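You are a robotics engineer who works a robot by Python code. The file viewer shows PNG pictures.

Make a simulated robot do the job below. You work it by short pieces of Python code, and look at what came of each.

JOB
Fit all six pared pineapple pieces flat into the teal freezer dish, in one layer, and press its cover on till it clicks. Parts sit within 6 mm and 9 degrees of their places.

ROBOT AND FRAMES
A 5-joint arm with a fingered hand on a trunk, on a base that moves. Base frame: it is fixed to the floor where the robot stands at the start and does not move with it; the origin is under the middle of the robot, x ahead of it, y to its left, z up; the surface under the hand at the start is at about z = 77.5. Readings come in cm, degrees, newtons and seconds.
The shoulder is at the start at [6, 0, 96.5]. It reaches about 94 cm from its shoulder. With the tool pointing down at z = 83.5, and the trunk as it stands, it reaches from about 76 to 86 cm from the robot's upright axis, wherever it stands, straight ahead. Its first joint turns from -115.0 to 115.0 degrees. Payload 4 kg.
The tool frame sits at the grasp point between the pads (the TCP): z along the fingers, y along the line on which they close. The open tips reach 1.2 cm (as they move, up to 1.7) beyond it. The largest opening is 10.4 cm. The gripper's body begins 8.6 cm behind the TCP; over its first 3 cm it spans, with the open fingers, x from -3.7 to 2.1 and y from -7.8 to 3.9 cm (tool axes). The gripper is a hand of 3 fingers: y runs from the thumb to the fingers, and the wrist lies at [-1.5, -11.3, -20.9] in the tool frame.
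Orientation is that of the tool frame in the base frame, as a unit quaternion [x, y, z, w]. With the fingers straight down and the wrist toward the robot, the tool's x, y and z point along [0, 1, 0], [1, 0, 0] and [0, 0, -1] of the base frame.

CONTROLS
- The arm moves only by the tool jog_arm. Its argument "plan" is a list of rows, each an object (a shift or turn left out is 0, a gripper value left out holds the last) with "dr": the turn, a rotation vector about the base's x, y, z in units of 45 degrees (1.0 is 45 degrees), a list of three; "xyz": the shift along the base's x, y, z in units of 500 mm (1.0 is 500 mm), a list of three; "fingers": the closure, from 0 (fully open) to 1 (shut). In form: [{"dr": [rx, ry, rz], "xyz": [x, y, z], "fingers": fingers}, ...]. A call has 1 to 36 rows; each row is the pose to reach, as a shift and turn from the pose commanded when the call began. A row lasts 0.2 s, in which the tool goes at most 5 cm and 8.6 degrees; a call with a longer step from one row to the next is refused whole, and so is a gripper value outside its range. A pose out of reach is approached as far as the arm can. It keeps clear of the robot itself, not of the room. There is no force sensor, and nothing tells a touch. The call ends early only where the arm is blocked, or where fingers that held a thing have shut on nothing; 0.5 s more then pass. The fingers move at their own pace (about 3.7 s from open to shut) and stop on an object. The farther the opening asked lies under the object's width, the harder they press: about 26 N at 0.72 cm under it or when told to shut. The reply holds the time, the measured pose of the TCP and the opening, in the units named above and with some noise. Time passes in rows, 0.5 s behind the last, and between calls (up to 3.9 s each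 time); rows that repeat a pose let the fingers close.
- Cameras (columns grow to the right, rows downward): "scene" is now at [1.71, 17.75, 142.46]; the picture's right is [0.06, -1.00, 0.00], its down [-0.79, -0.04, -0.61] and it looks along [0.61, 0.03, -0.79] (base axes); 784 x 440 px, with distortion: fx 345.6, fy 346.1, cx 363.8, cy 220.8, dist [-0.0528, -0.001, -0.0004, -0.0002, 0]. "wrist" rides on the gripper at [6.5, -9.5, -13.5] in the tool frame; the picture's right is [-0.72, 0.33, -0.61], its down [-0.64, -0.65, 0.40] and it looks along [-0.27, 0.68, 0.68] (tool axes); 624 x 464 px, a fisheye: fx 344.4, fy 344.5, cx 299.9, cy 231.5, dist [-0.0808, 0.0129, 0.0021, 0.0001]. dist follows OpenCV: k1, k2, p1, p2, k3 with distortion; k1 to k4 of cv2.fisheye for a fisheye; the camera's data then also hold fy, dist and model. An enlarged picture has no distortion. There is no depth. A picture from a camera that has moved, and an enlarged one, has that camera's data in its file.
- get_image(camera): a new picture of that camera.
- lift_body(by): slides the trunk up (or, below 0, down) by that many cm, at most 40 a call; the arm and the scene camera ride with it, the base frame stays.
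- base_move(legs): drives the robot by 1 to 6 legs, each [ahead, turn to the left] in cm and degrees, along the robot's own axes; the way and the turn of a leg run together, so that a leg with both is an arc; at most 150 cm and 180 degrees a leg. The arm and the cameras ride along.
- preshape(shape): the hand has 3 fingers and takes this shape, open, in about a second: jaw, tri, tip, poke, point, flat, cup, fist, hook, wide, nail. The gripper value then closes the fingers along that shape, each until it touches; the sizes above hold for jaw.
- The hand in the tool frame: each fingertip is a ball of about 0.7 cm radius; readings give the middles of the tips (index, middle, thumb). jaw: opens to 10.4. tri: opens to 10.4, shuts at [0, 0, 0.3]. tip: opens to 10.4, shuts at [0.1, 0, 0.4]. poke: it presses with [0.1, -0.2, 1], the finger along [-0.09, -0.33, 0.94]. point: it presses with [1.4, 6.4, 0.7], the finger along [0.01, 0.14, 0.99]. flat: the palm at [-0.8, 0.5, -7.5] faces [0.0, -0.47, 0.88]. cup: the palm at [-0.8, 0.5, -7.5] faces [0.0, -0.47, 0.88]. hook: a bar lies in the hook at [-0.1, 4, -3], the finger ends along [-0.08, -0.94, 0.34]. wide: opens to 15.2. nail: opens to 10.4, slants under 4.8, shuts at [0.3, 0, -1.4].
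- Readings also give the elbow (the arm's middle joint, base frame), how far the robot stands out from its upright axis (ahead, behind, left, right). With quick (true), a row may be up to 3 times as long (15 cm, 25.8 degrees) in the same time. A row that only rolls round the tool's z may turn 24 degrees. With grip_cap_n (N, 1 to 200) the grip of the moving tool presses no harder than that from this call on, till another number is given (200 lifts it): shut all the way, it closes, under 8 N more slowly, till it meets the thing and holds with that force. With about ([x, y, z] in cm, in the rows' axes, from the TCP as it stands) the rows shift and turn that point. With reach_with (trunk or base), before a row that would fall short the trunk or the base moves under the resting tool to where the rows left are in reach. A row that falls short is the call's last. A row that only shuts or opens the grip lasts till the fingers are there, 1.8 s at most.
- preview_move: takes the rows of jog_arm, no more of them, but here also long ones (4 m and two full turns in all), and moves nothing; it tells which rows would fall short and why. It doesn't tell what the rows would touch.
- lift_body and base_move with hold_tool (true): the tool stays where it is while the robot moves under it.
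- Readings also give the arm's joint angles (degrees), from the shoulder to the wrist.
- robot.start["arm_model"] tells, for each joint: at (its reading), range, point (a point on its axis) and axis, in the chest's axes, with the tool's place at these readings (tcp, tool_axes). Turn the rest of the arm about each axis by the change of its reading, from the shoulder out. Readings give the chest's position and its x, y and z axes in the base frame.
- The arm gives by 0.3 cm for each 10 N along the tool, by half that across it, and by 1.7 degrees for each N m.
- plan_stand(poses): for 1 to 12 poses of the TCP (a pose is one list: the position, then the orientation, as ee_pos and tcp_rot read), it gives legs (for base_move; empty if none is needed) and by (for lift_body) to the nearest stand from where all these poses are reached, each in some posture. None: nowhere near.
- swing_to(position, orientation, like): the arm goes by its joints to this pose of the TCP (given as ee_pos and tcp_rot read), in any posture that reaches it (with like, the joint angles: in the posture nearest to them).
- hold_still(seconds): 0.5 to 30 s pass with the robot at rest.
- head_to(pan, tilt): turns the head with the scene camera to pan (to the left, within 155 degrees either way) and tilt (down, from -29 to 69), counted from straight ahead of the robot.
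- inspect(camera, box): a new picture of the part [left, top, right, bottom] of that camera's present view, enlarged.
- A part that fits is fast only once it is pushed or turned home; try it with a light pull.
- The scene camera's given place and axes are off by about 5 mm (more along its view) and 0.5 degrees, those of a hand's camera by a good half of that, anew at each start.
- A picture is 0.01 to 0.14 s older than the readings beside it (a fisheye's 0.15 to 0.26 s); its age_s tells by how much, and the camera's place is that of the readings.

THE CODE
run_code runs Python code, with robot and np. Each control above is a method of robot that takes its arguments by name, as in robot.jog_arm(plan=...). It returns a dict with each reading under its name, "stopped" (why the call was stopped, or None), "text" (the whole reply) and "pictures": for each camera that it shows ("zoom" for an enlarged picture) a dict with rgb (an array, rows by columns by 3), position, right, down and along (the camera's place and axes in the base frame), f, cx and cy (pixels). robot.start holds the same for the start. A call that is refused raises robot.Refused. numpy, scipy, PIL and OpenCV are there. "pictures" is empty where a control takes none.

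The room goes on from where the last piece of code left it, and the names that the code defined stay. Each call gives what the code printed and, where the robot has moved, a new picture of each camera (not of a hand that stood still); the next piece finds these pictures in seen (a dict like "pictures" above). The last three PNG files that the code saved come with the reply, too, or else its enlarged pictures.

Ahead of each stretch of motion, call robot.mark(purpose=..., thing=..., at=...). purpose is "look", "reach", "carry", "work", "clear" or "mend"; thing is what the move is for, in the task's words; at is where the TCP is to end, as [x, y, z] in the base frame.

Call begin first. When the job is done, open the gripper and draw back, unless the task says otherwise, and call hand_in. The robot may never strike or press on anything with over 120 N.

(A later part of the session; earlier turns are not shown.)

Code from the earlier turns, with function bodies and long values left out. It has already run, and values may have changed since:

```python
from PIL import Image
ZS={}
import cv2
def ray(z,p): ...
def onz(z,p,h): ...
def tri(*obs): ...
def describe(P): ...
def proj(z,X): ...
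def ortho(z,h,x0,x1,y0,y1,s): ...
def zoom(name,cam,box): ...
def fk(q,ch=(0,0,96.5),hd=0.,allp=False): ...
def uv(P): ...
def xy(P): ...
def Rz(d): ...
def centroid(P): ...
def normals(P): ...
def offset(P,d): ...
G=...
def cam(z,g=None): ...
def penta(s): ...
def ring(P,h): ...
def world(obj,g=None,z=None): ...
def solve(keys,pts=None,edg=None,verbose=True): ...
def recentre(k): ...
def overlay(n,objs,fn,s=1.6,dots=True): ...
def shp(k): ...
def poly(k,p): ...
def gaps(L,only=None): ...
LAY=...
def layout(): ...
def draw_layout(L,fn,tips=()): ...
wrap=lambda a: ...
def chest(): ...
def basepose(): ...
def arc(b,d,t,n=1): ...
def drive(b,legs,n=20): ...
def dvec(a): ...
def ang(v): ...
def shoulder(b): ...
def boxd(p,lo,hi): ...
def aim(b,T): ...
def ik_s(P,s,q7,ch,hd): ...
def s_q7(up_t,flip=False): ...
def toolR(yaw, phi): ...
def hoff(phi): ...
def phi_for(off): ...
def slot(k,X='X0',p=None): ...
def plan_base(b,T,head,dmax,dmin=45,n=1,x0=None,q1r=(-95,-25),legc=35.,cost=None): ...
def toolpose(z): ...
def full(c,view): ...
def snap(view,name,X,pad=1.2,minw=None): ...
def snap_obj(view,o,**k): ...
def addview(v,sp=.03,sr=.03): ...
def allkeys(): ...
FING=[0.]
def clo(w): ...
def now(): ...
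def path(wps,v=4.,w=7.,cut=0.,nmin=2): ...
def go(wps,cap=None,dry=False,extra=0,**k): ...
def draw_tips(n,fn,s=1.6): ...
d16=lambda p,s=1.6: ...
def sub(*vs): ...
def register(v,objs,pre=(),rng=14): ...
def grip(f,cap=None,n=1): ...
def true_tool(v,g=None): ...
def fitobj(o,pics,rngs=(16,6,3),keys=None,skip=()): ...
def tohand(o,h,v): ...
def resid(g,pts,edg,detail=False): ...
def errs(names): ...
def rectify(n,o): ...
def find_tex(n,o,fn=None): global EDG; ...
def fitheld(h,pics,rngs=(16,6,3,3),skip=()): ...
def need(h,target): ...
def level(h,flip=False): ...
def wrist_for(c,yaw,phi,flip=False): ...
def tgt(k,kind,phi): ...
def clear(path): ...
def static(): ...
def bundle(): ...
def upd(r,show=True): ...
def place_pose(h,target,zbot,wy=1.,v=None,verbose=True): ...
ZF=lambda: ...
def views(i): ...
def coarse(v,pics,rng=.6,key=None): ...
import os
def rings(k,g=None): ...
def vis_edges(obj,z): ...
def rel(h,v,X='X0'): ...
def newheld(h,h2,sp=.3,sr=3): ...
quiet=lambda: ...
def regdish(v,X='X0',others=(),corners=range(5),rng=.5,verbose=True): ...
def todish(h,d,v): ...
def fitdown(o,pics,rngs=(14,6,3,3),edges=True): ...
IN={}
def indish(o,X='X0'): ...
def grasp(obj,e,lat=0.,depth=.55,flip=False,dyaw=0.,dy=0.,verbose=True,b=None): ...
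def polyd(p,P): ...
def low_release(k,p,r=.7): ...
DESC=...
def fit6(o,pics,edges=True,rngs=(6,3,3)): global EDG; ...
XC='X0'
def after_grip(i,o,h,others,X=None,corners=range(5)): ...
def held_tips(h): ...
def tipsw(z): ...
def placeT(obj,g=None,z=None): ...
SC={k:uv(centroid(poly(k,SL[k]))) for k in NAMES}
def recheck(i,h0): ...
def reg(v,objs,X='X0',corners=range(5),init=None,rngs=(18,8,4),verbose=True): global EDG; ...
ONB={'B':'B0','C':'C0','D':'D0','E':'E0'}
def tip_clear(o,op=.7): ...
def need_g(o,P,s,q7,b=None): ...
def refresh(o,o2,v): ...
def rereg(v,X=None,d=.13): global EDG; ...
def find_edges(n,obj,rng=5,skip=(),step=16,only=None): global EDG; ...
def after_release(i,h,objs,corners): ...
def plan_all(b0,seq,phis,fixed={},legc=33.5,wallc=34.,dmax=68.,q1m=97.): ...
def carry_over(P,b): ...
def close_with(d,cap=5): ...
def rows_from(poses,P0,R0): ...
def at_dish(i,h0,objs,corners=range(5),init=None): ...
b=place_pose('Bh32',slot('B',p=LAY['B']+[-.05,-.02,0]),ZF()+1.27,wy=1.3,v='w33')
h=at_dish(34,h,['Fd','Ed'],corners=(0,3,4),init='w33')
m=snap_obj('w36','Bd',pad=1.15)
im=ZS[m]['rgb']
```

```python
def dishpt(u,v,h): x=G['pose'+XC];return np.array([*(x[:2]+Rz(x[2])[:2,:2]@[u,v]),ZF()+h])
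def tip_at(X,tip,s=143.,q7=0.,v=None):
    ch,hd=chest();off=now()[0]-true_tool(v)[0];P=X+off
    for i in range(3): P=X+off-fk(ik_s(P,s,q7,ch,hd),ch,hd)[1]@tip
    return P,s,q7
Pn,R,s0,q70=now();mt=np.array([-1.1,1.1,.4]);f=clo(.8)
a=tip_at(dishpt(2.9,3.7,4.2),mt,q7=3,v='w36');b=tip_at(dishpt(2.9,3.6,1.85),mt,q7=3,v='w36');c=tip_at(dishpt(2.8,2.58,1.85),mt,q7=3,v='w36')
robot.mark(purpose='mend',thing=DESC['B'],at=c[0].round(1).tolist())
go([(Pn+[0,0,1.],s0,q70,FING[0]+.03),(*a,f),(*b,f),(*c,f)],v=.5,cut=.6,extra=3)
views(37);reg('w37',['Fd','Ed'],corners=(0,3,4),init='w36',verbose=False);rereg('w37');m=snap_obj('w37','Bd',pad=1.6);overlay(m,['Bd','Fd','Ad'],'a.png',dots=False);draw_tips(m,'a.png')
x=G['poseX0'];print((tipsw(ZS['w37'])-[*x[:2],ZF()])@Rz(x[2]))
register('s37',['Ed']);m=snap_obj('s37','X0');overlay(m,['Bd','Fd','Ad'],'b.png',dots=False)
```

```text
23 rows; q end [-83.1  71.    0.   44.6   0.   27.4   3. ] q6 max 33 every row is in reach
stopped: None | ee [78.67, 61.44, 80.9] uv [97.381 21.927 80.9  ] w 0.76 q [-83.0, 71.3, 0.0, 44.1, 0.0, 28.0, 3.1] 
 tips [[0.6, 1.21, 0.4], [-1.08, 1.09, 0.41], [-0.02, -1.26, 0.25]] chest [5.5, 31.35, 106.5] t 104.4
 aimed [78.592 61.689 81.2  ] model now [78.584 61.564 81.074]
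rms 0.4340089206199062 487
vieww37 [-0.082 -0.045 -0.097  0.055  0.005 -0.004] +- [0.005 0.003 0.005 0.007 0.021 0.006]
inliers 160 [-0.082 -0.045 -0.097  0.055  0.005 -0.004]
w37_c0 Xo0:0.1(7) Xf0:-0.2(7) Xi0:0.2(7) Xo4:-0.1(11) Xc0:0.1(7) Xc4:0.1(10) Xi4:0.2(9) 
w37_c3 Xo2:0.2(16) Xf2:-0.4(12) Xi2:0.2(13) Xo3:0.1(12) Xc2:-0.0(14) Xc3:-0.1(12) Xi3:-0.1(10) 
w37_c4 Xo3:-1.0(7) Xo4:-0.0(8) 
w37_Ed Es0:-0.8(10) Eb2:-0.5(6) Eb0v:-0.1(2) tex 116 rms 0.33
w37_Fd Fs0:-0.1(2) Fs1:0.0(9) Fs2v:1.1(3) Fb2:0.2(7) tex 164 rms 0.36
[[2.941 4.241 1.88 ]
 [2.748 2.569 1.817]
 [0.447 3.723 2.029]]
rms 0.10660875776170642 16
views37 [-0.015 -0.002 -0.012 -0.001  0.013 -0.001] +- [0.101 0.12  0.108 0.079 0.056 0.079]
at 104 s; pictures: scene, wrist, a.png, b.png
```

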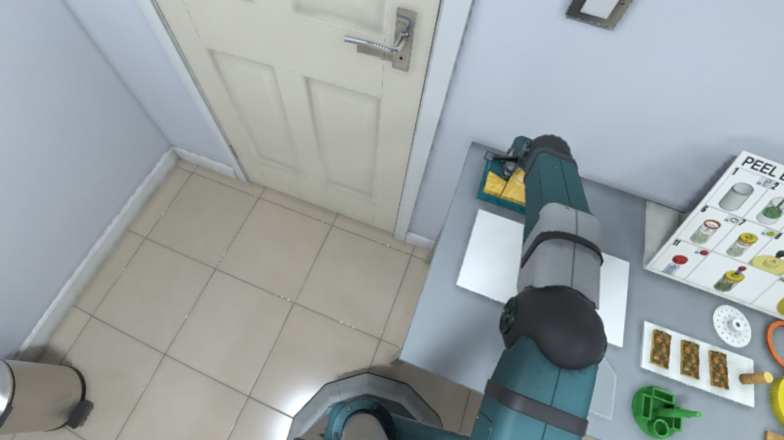

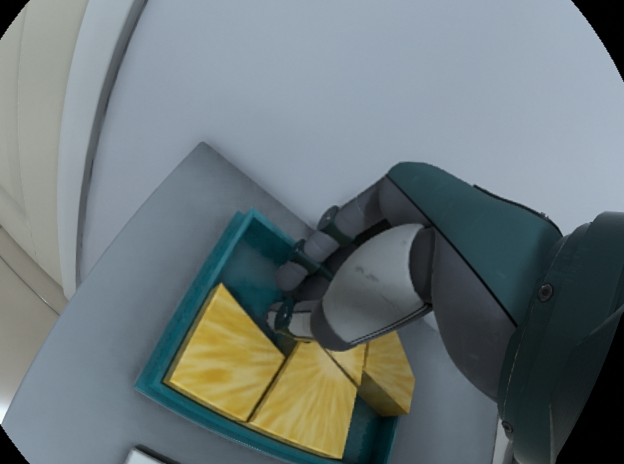

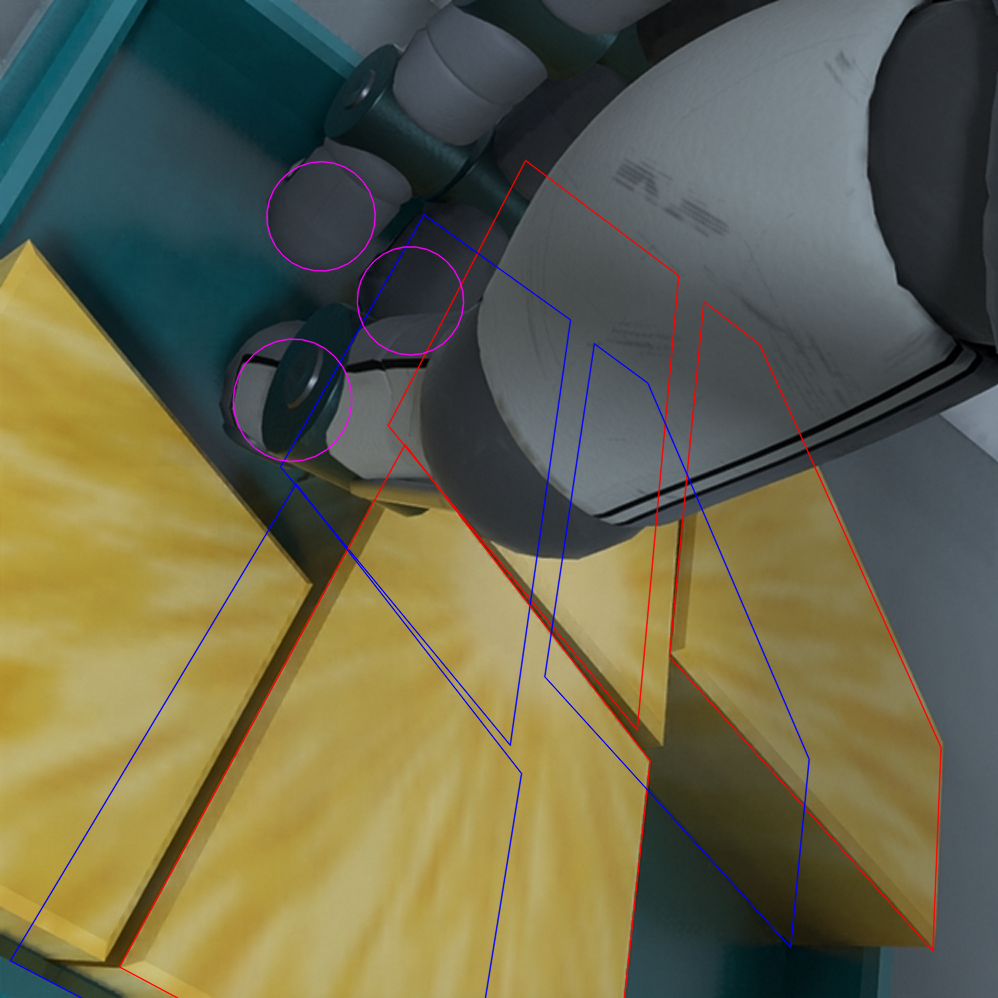

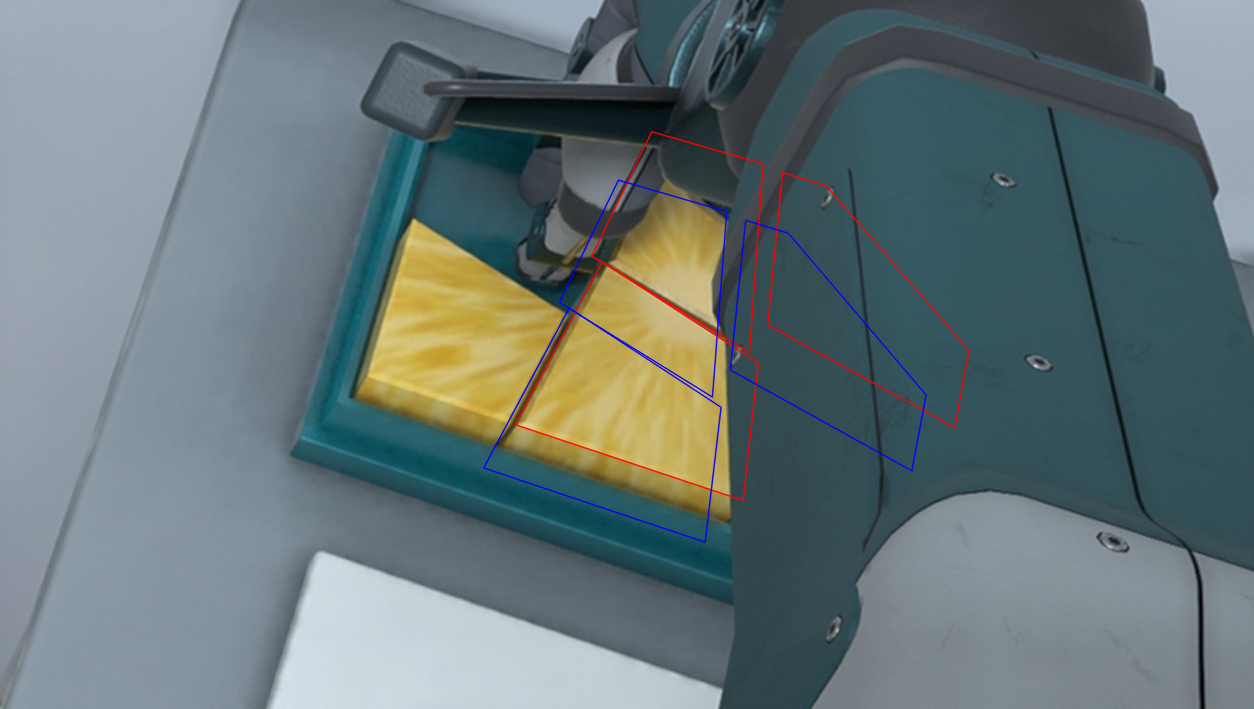

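```python
ONB.pop('B')
G['poseBd']=slot('B',p=LAY['B']+[0,-.08,-.3]);IN['B']=LAY['B']+[0,-.08,-.3]
for d in (5,6,7): P,s,q7,w=grasp('C0',2,lat=0,depth=.43,dyaw=d,flip=True);print(q7)
d=[d for d in np.arange(9,2,-.25) if grasp('C0',2,lat=0,depth=.43,dyaw=d,flip=True,verbose=False)[2]>-170.3][0]
P,s,q7,w=grasp('C0',2,lat=0,depth=.43,dyaw=d,flip=True);tip_clear('C0');print(d,need_g('C0',P,s,q7));DYC=d
Pn,R,s0,q70=now();Pl=P+[0,0,2.8]
robot.mark(purpose='reach',thing=DESC['C'],at=P.round(1).tolist())
r=go([(Pn+xy([0,.5,1.5]),s0,q70,FING[0]),(Pn+xy([0,.5,3.8]),s0,q70,FING[0]),((Pn+Pl)/2*[1,1,0]+[0,0,87.],180,q7/2,clo(w+1.2)),(Pl+[0,0,1.5],s-6,q7+14,clo(w+1.2)),(Pl,s,q7,clo(w+1.2))],v=2.0,w=8.3,cut=.5,extra=3)
views(38);reg('w38',['C0','D0'],X=None);overlay('w38_C0',['C0'],'a.png');draw_tips('w38_C0','a.png')
```

```text
phi 6.3 width 4.96 along edges ['2.4/5.4', '4.1/5.4', '3.3/4.7'] depths [0.436 0.624 0.43 ] P [61.505 36.913 80.737] lowest release 1.33
-169.57151586951693
phi 5.5 width 4.97 along edges ['2.3/5.4', '4.0/5.4', '3.2/4.7'] depths [0.444 0.608 0.43 ] P [61.5   36.91  80.738] lowest release 1.32
-170.93477639632954
phi 4.6 width 4.97 along edges ['2.2/5.4', '4.0/5.4', '3.2/4.7'] depths [0.453 0.591 0.43 ] P [61.495 36.906 80.738] lowest release 1.30
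-172.2979652987995
phi 5.9 width 4.96 along edges ['2.3/5.4', '4.0/5.4', '3.2/4.7'] depths [0.44  0.616 0.43 ] P [61.502 36.911 80.737] lowest release 1.32
open tips to neighbours {'D': [np.float64(7.86), np.float64(7.87), np.float64(0.41)]}
pick q [ -71.1   68.1    0.    51.6    0.    97.7 -170.3] place s,q7 [142.61    9.736]
5.5 (array([80.751, 11.722]), np.float64(-1.5091028085595042))
32 rows; q end [ -71.1   65.3    0.    52.4    0.    99.8 -170.3] q6 max 100 every row is in reach
stopped: None | ee [61.51, 36.79, 83.51] uv [71.333  6.974 83.51 ] w 6.19 q [-71.1, 65.1, 0.0, 52.6, 0.0, 99.6, -170.3] 
 tips [[0.59, 3.87, 0.38], [-1.12, 3.83, 0.46], [-0.02, -3.85, 0.28]] chest [5.51, 31.35, 106.5] t 110.9
 aimed [61.502 36.911 83.537] model now [61.498 36.94  83.561]
rms 0.42096486891519047 324
vieww38 [ 0.087 -0.101 -0.109 -0.117 -0.045 -0.21 ] +- [0.013 0.022 0.008 0.069 0.041 0.018]
w38_C0 Cb0:-0.5(5) Cb1:-0.0(10) Cb2v:-0.2(5) Cs2:-0.2(8) Cs3:-0.4(5) tex 45 rms 0.61
w38_D0 Ds0:0.1(7) Ds1v:-1.3(2) Db1:-0.3(10) Db2v:-1.7(2) Ds2:0.4(7) Ds3:0.5(10) tex 202 rms 0.27
at 111 s; pictures: scene, wrist, a.png
```

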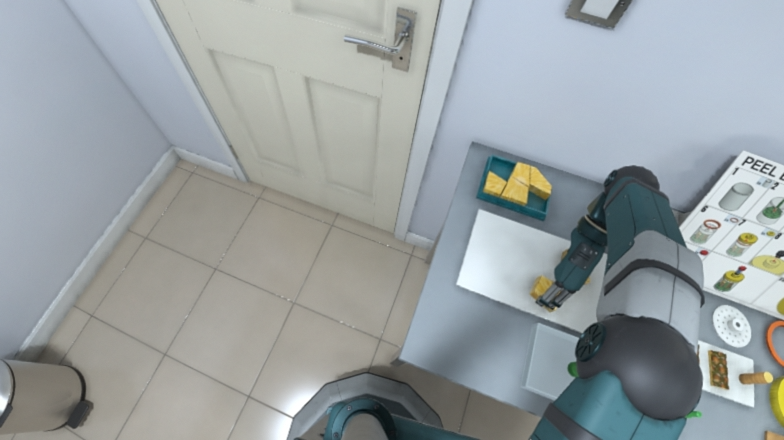

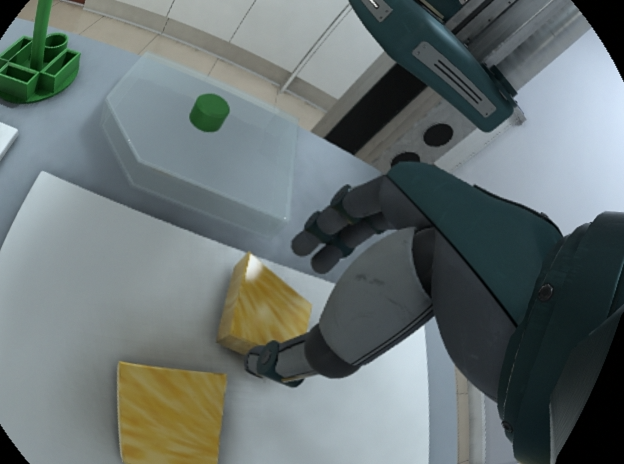

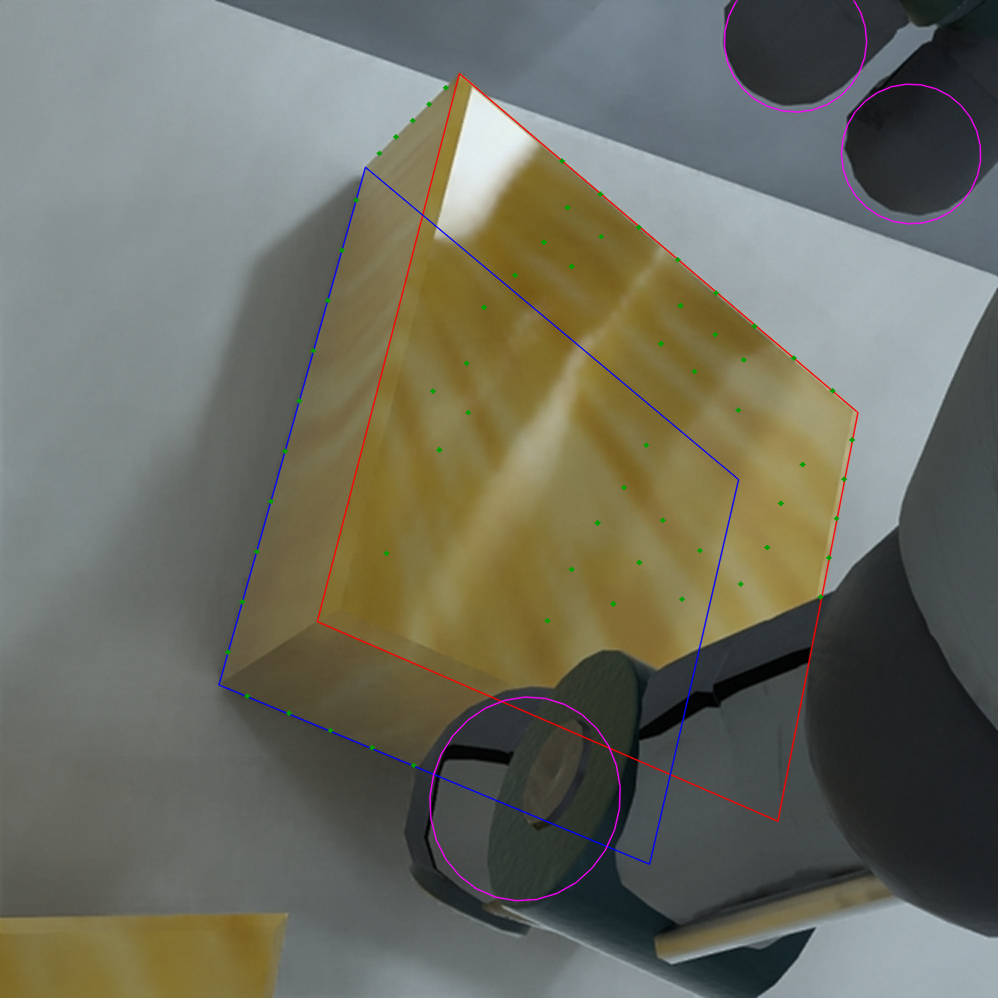

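```python
n=snap_obj('w38','L0',pad=1.1);overlay(n,['L0'],'c.png',2)
WL=world('L0')
for i in range(5): snap('w38','l%d'%i,np.array([WL['top'][i],WL['bot'][i]]),minw=45)
snap('w38','knob',WL['knob']-[0,0,.8],minw=42)
register('s38',['Ed','Ad']);m=snap_obj('s38','X0');overlay(m,['Bd','Fd','Ad'],'b.png',2,dots=False)
off=now()[0]-true_tool('w38')[0];print(off)
go([(P+off,s,q7,FING[0])],v=1.2,extra=3)
views(39);reg('w39',['C0','D0'],X=None,init='w38');print('TCP error',uv(true_tool('w39')[0]-P));overlay('w39_C0',['C0'],'a.png');draw_tips('w39_C0','a.png')
```

```text
rms 0.7405530570789168 51
views38 [-0.003  0.053  0.076  0.126  0.1   -0.145] +- [0.07  0.087 0.077 0.054 0.051 0.052]
[-0.043  0.073  0.285]
7 rows; q end [ -71.2   67.7    0.    51.9    0.    97.8 -170.3] q6 max 99 every row is in reach
stopped: None | ee [61.52, 36.87, 80.83] uv [71.376  7.042 80.83 ] w 6.19 q [-71.1, 67.6, 0.0, 52.1, 0.0, 97.6, -170.2] 
 tips [[0.59, 3.87, 0.38], [-1.12, 3.83, 0.46], [-0.02, -3.85, 0.28]] chest [5.5, 31.35, 106.5] t 112.4
 aimed [61.459 36.984 81.022] model now [61.452 36.926 80.993]
rms 0.3678189398371781 291
vieww39 [ 0.089  0.013 -0.132 -0.039  0.081  0.015] +- [0.01  0.019 0.008 0.068 0.04  0.019]
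w39_C0 Cb0:-0.1(2) Cb1:0.0(10) Cb2v:-0.1(5) Cs2:-0.2(10) tex 30 rms 0.65
w39_D0 Ds1v:0.0(3) Db1:-0.1(10) Ds2:0.4(9) Ds3:0.5(8) tex 198 rms 0.29
TCP error [ 0.021 -0.022  0.035]
at 112 s; pictures: scene, wrist, c.png, b.png, a.png
```

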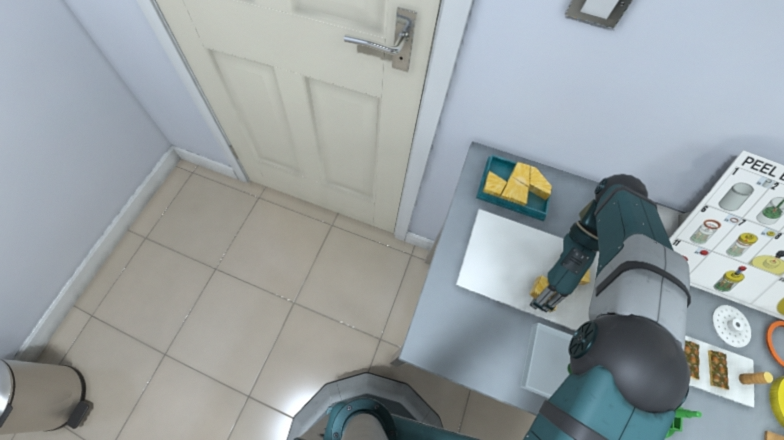

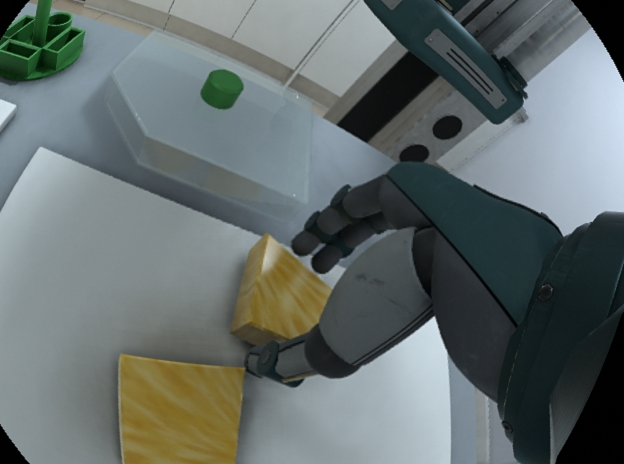

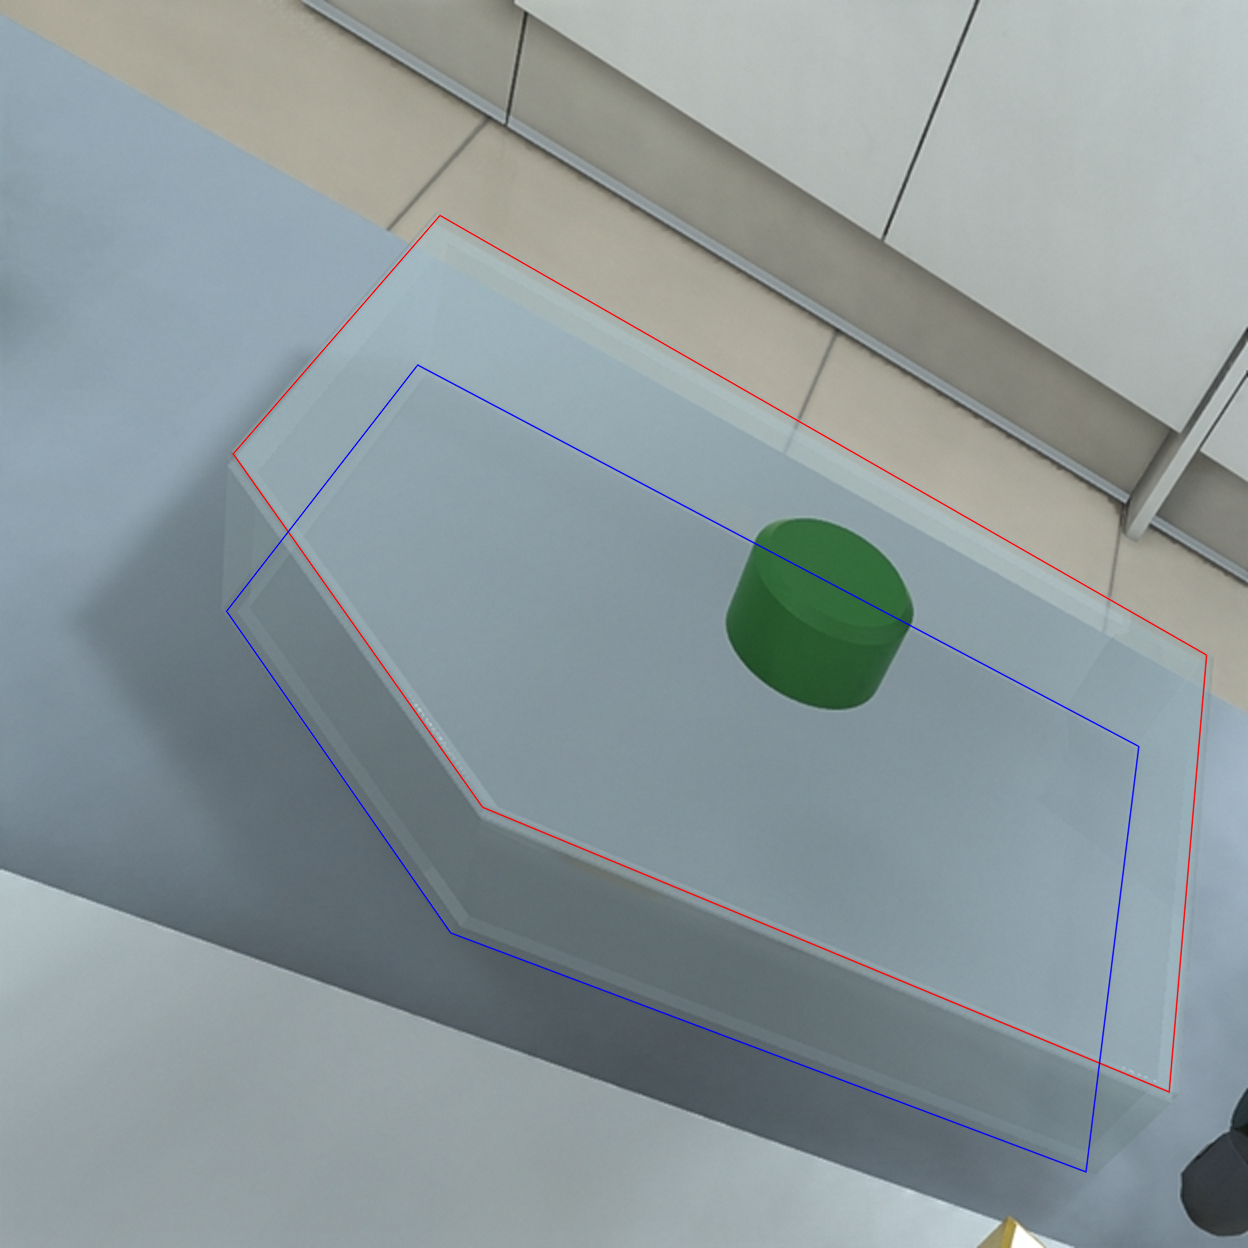

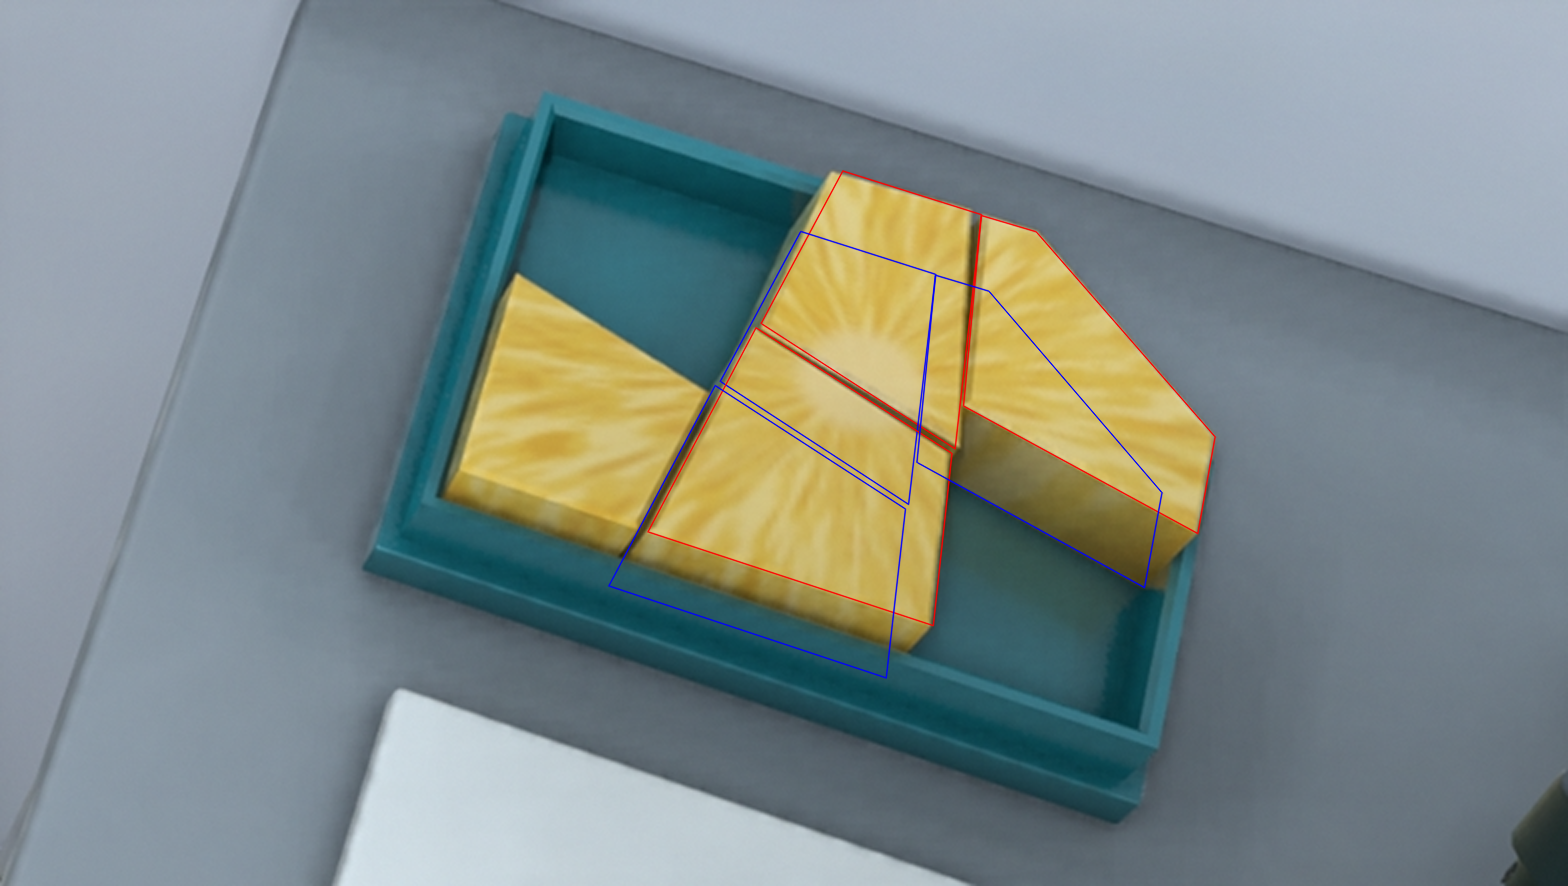

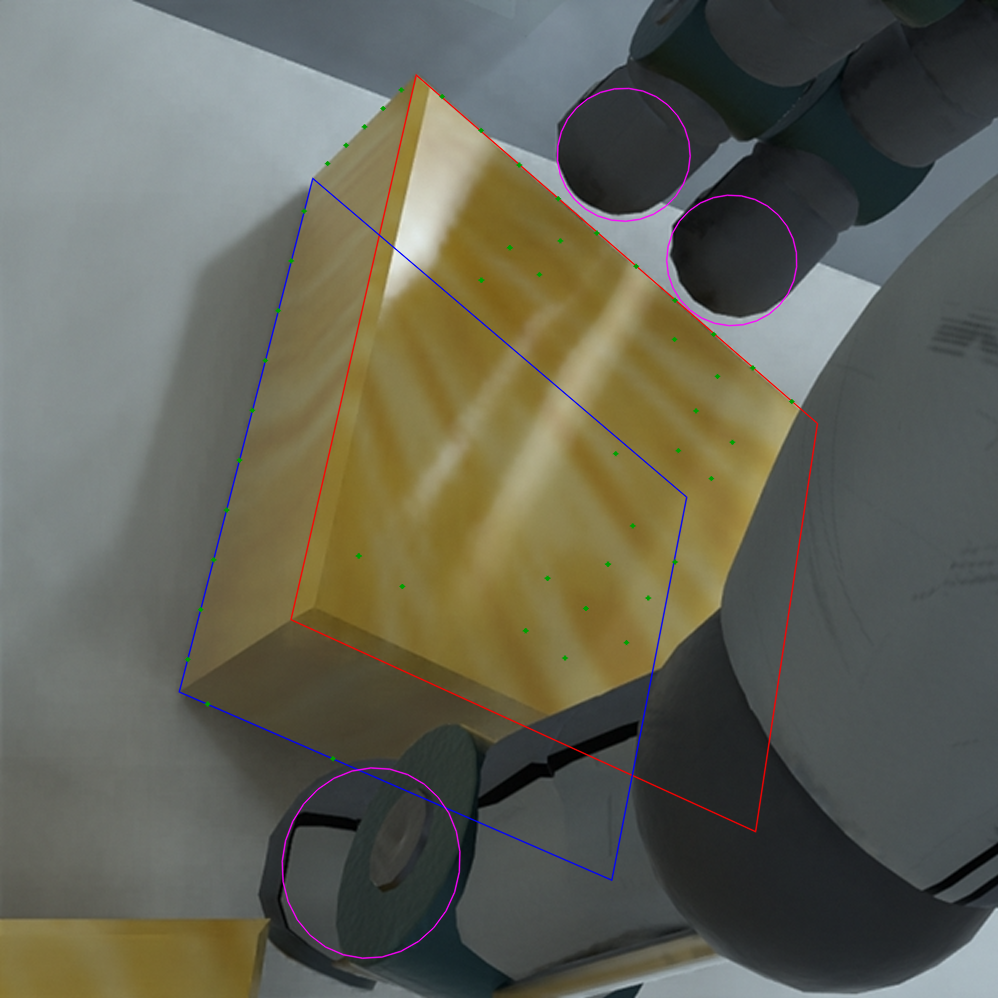

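```python
grip(1.,5,n=2)
after_grip(40,'C0','Ch',['D0'])
```

```text
stopped: None | ee [61.51, 36.87, 80.82] uv [71.367  7.047 80.82 ] w 4.37 q [-71.1, 67.6, 0.0, 52.1, 0.0, 97.6, -170.2] 
 tips [[0.5, 2.77, 0.4], [-1.03, 2.68, 0.43], [0.0, -3.19, 0.4]] chest [5.5, 31.35, 106.5] t 114.1
rms 0.3179398198925204 234
vieww40 [ 0.061  0.022 -0.135 -0.05  -0.042 -0.023] +- [0.022 0.021 0.008 0.076 0.081 0.038]
w40_D0 Ds1v:0.2(3) Db1:-0.0(10) Ds2:0.2(8) Ds3:0.4(9) tex 198 rms 0.28
rms 0.43813949766670945 69
poseCh [-0.083 -0.174  2.377  0.504  0.114  0.042 -2.704  0.101  0.103  0.809] +- [0.02  0.045 0.069 0.264 0.303 0.226 0.633 0.1   0.199 4.224]
w40_Ch Cb0:0.0(3) Cb1:0.0(10) Cb2v:-0.0(4) Cs2:0.1(10) tex 32 rms 0.72
bottom over board [-0.001  0.015 -0.029 -0.035] shift [ 0.17  -0.056]
tips under top [0.42  0.596 0.438] lowest release 1.30 s,q7 [142.337   9.63 ]
at 114 s; pictures: scene, wrist, a.png
```

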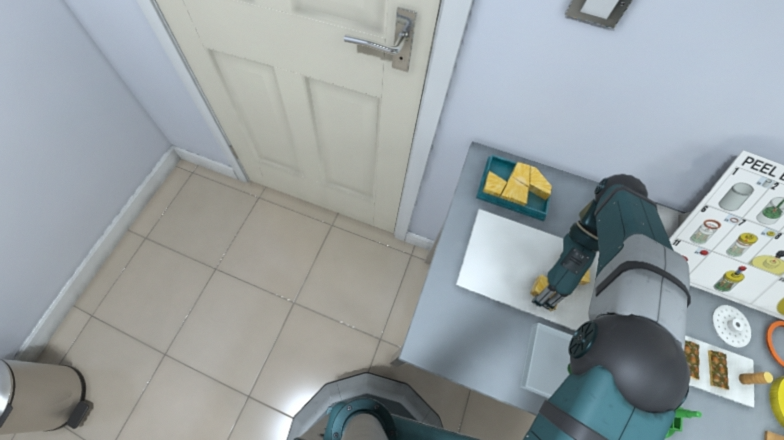

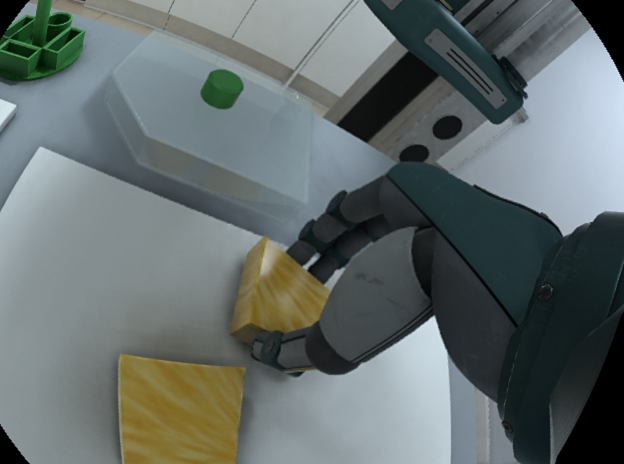

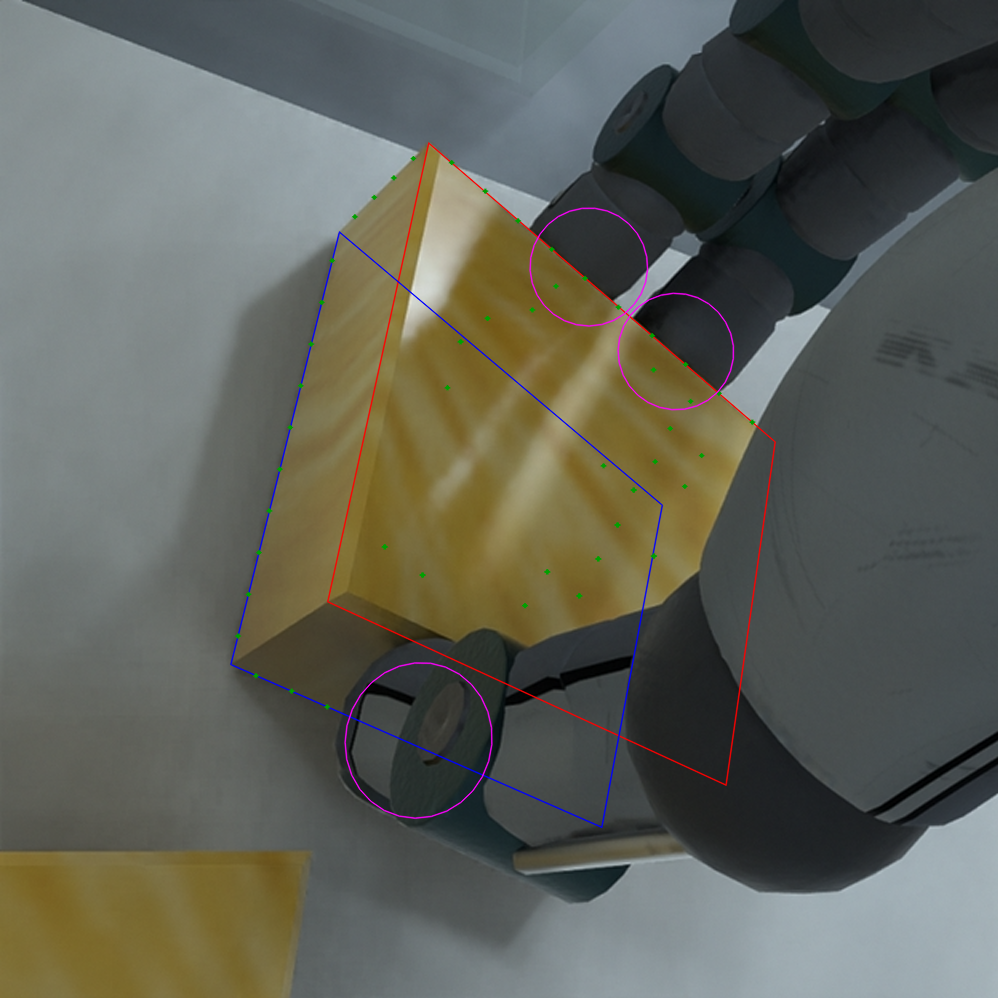

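```python
Pn,R,s0,q70=now();b=basepose();s,q7=level('Ch')[2];Pl=np.array([*xy([89.5,16.]),86.])
robot.mark(purpose='carry',thing=DESC['C'],at=[*xy(SC['C']).round(1).tolist(),82.3])
go([(Pn+[0,0,4.2],s0,q70,1),((Pn+Pl)/2*[1,1,0]+[0,0,87.5],180,(q7+q70)/2,1),(Pl,s,q7,1)],v=2.,w=8.,cut=.5,extra=3)
h=recheck(41,'Ch');fx={'Cq':need(h,slot('C'))};print(fx);held_tips(h)
L,ph=plan_all(basepose(),[([[6,0]],['Cq']),([[18,20]],['Dp']),([[-25,-10]],['Dq'])],{'D':(7,6,9)},fx,legc=33.)
L2,ph=plan_all(basepose(),[([[6,0]],['Cq']),([[18,20]],['Dp']),([[-12,-25],[-12,10]],['Dq'])],{'D':(7,6,9)},fx,legc=33.)
```

```text
33 rows; q end [-77.8  50.    0.   78.    0.   14.4   9.6] q6 max 100 every row is in reach
stopped: None | ee [74.18, 52.69, 85.98] uv [89.582 15.935 85.98 ] w 4.32 q [-77.8, 50.1, 0.0, 77.7, 0.0, 14.5, 9.7] 
 tips [[0.5, 2.77, 0.4], [-1.03, 2.68, 0.43], [-0.11, -3.2, 0.31]] chest [5.5, 31.35, 106.5] t 120.9
 aimed [74.078 52.714 86.   ] model now [74.172 52.782 86.042]
rms 0.5915817279622936 117
poseCh41 [-0.176 -0.209  2.425  1.302 -0.626 -0.258 -2.594  0.098  0.105  2.506] +- [0.022 0.029 0.044 0.193 0.241 0.186 0.428 0.1   0.2   4.205]
w41_Ch41 Cb0:0.0(3) Cb1:0.1(3) Cs2:0.2(5) tex 96 rms 0.76
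{'Cq': (array([80.463, 11.673]), np.float64(-1.2617221638876117))}
tips under top [0.316 0.515 0.421] lowest release 1.22 s,q7 [141.479  10.649]
cost 60.90810421272618
[[7.0, -8.2]] -> [ 18.8  19.  -91. ] clear [33.5 27.7 87.8]
     Cq head -1.3 (want -1.3) dist 61.8 q1 -89.7 phi 0.0
[[17.9, 17.9]] -> [ 21.2   1.4 -73.1] clear [34.4 25.3 85.4]
     Dp head 8.9 (want 8.9) dist 68.2 q1 -81.9 phi 6.0
[[-25.9, -24.1]] -> [ 19.   27.  -97.1] clear [33.1 26.  86.1]
     Dq head -0.1 (want -0.1) dist 68.0 q1 -97.0 phi 6.0
cost 58.16153574367421
[[7.0, -10.4]] -> [ 18.6  19.  -93.1] clear [33.6 27.8 87.9]
     Cq head -1.3 (want -1.3) dist 62.2 q1 -91.9 phi 0.0
[[18.0, 22.2]] -> [ 21.1   1.3 -70.9] clear [34.6 25.4 85.5]
     Dp head 8.9 (want 8.9) dist 68.1 q1 -79.8 phi 6.0
[[-11.4, -15.4], [-14.6, -1.5]] -> [ 18.1  27.  -87.8] clear [33.9 25.8 85.9]
     Dq head -0.1 (want -0.1) dist 68.0 q1 -87.7 phi 6.0
at 121 s; pictures: scene, wrist, a.png
```

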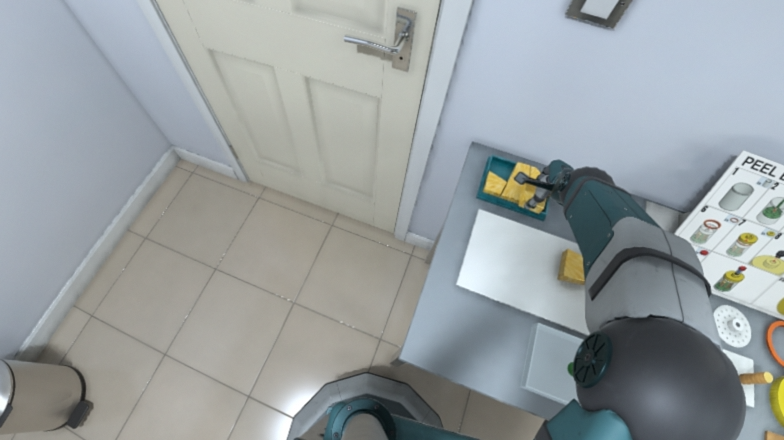

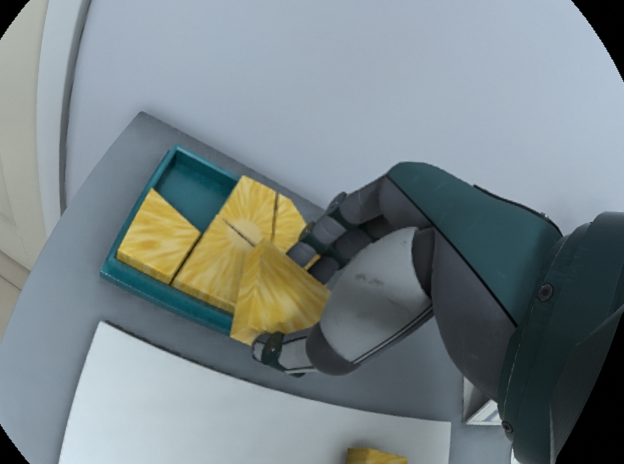

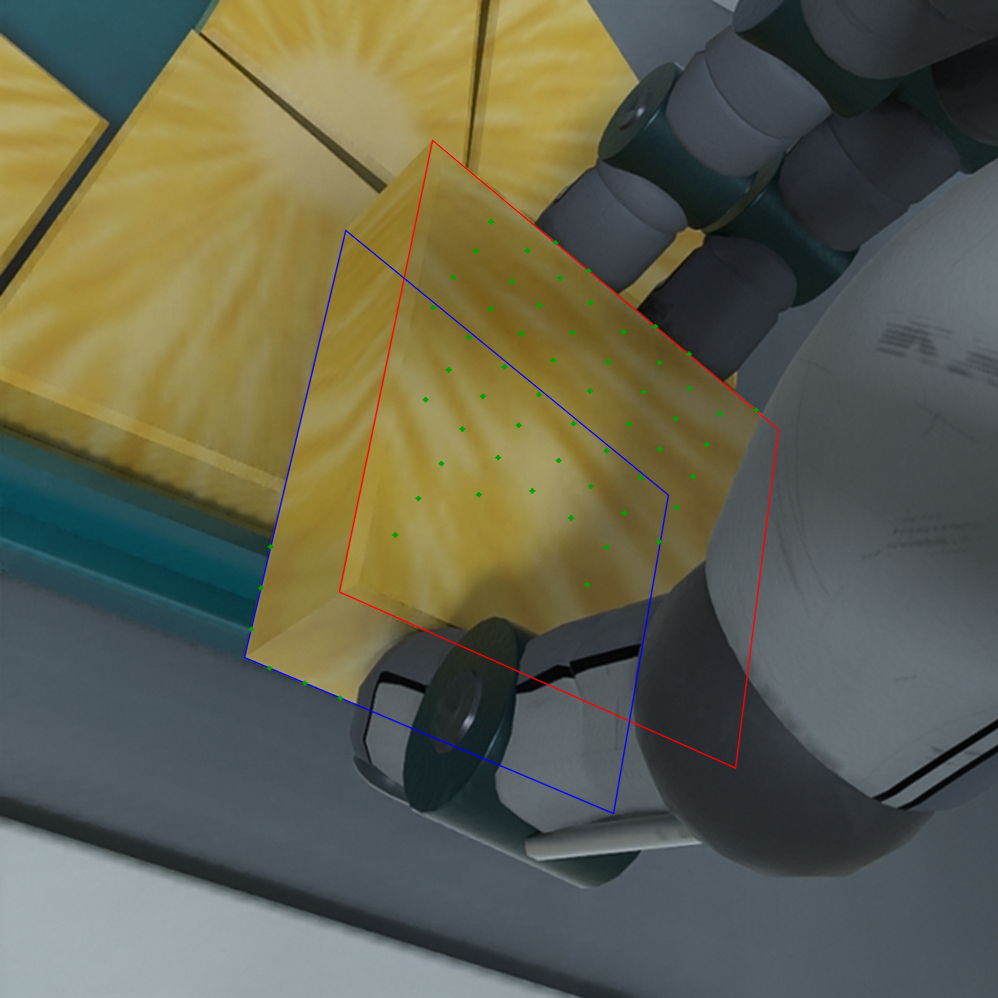

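```python
reg('w41',['Fd','Ed'],corners=(0,4),verbose=False);rereg('w41');m=snap_obj('w41','Bd');fitdown('Bd',[m],rngs=(8,4,3));indish('Bd')
upd(robot.base_move(legs=L[:1].round(1).tolist()));print(basepose(),[c[0] for c in clear(basepose()[None])])
h=recheck(42,h);T,hd=need(h,slot('C'));print(hd,aim(basepose(),T));held_tips(h)
reg('w42',['Fd','Ed','Ad'],corners=(0,2,3,4),verbose=False);rereg('w42')
for o in ('Ad','Bd','Fd','Ed'):
    with quiet(): fitdown(o,[snap_obj('w42',o)],rngs=(5,3,3))
    indish(o)
overlay('w42_X0',['X0','Ad','Bd','Fd','Ed'],'b.png',2,dots=False)
a=place_pose(h,slot('C'),ZF()+1.3,wy=1.3,v='w42')
print('C to B corner',(poly('B',IN['B'])[1]-poly('C',LAY['C'])[1])@normals(poly('C',LAY['C']))[1],gaps({**IN,'C':LAY['C']},'C'),gaps({**IN,'D':LAY['D']},'D'))
```

```text
rms 0.49496383106186936 325
vieww41 [0.059 0.033 0.02  0.062 0.097 0.016] +- [0.009 0.013 0.012 0.038 0.028 0.013]
inliers 73 [0.059 0.033 0.02  0.062 0.097 0.016]
w41_c0 Xo0:0.3(7) Xf0:-0.6(8) Xi0:0.1(7) Xo4:-0.2(10) Xf4:0.2(5) Xi4:-0.1(8) Xc0:0.4(7) Xc4:-0.1(7) 
w41_c4 Xo3:-0.2(7) Xo4:-0.7(8) Xi4:1.5(7) 
w41_Ed Es0:-0.3(10) Eb3v:-0.0(2) Es3:0.5(10) tex 116 rms 0.22
w41_Fd  tex 100 rms 0.38
Traceback (most recent call last):
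  File "code33", line 12, in fitdown
    solve(['pose'+o],[],[e for e in EDG if e[1]==o and e[0] in pics],verbose=i==len(rngs)-1)
    ~~~~~^^^^^^^^^^^^^^^^^^^^^^^^^^^^^^^^^^^^^^^^^^^^^^^^^^^^^^^^^^^^^^^^^^^^^^^^^^^^^^^^^^^
  File "code9", line 88, in solve
    s=least_squares(f,x,method='lm',max_nfev=8*(len(x)+1));robust[0]=True
  File "code9", line 85, in f
    g=un(x);r=resid(g,pts,edg);r=np.sign(r)*np.sqrt(4*np.log1p(r*r/4))  if robust[0] else r
              ~~~~~^^^^^^^^^^^
  File "code21", line 17, in resid
    return out if detail else np.concatenate(out)
                              ~~~~~~~~~~~~~~^^^^^
ValueError: need at least one array to concatenate
at 121 s; pictures: 491_zoom.png, 492_zoom.png, 493_zoom.png
```

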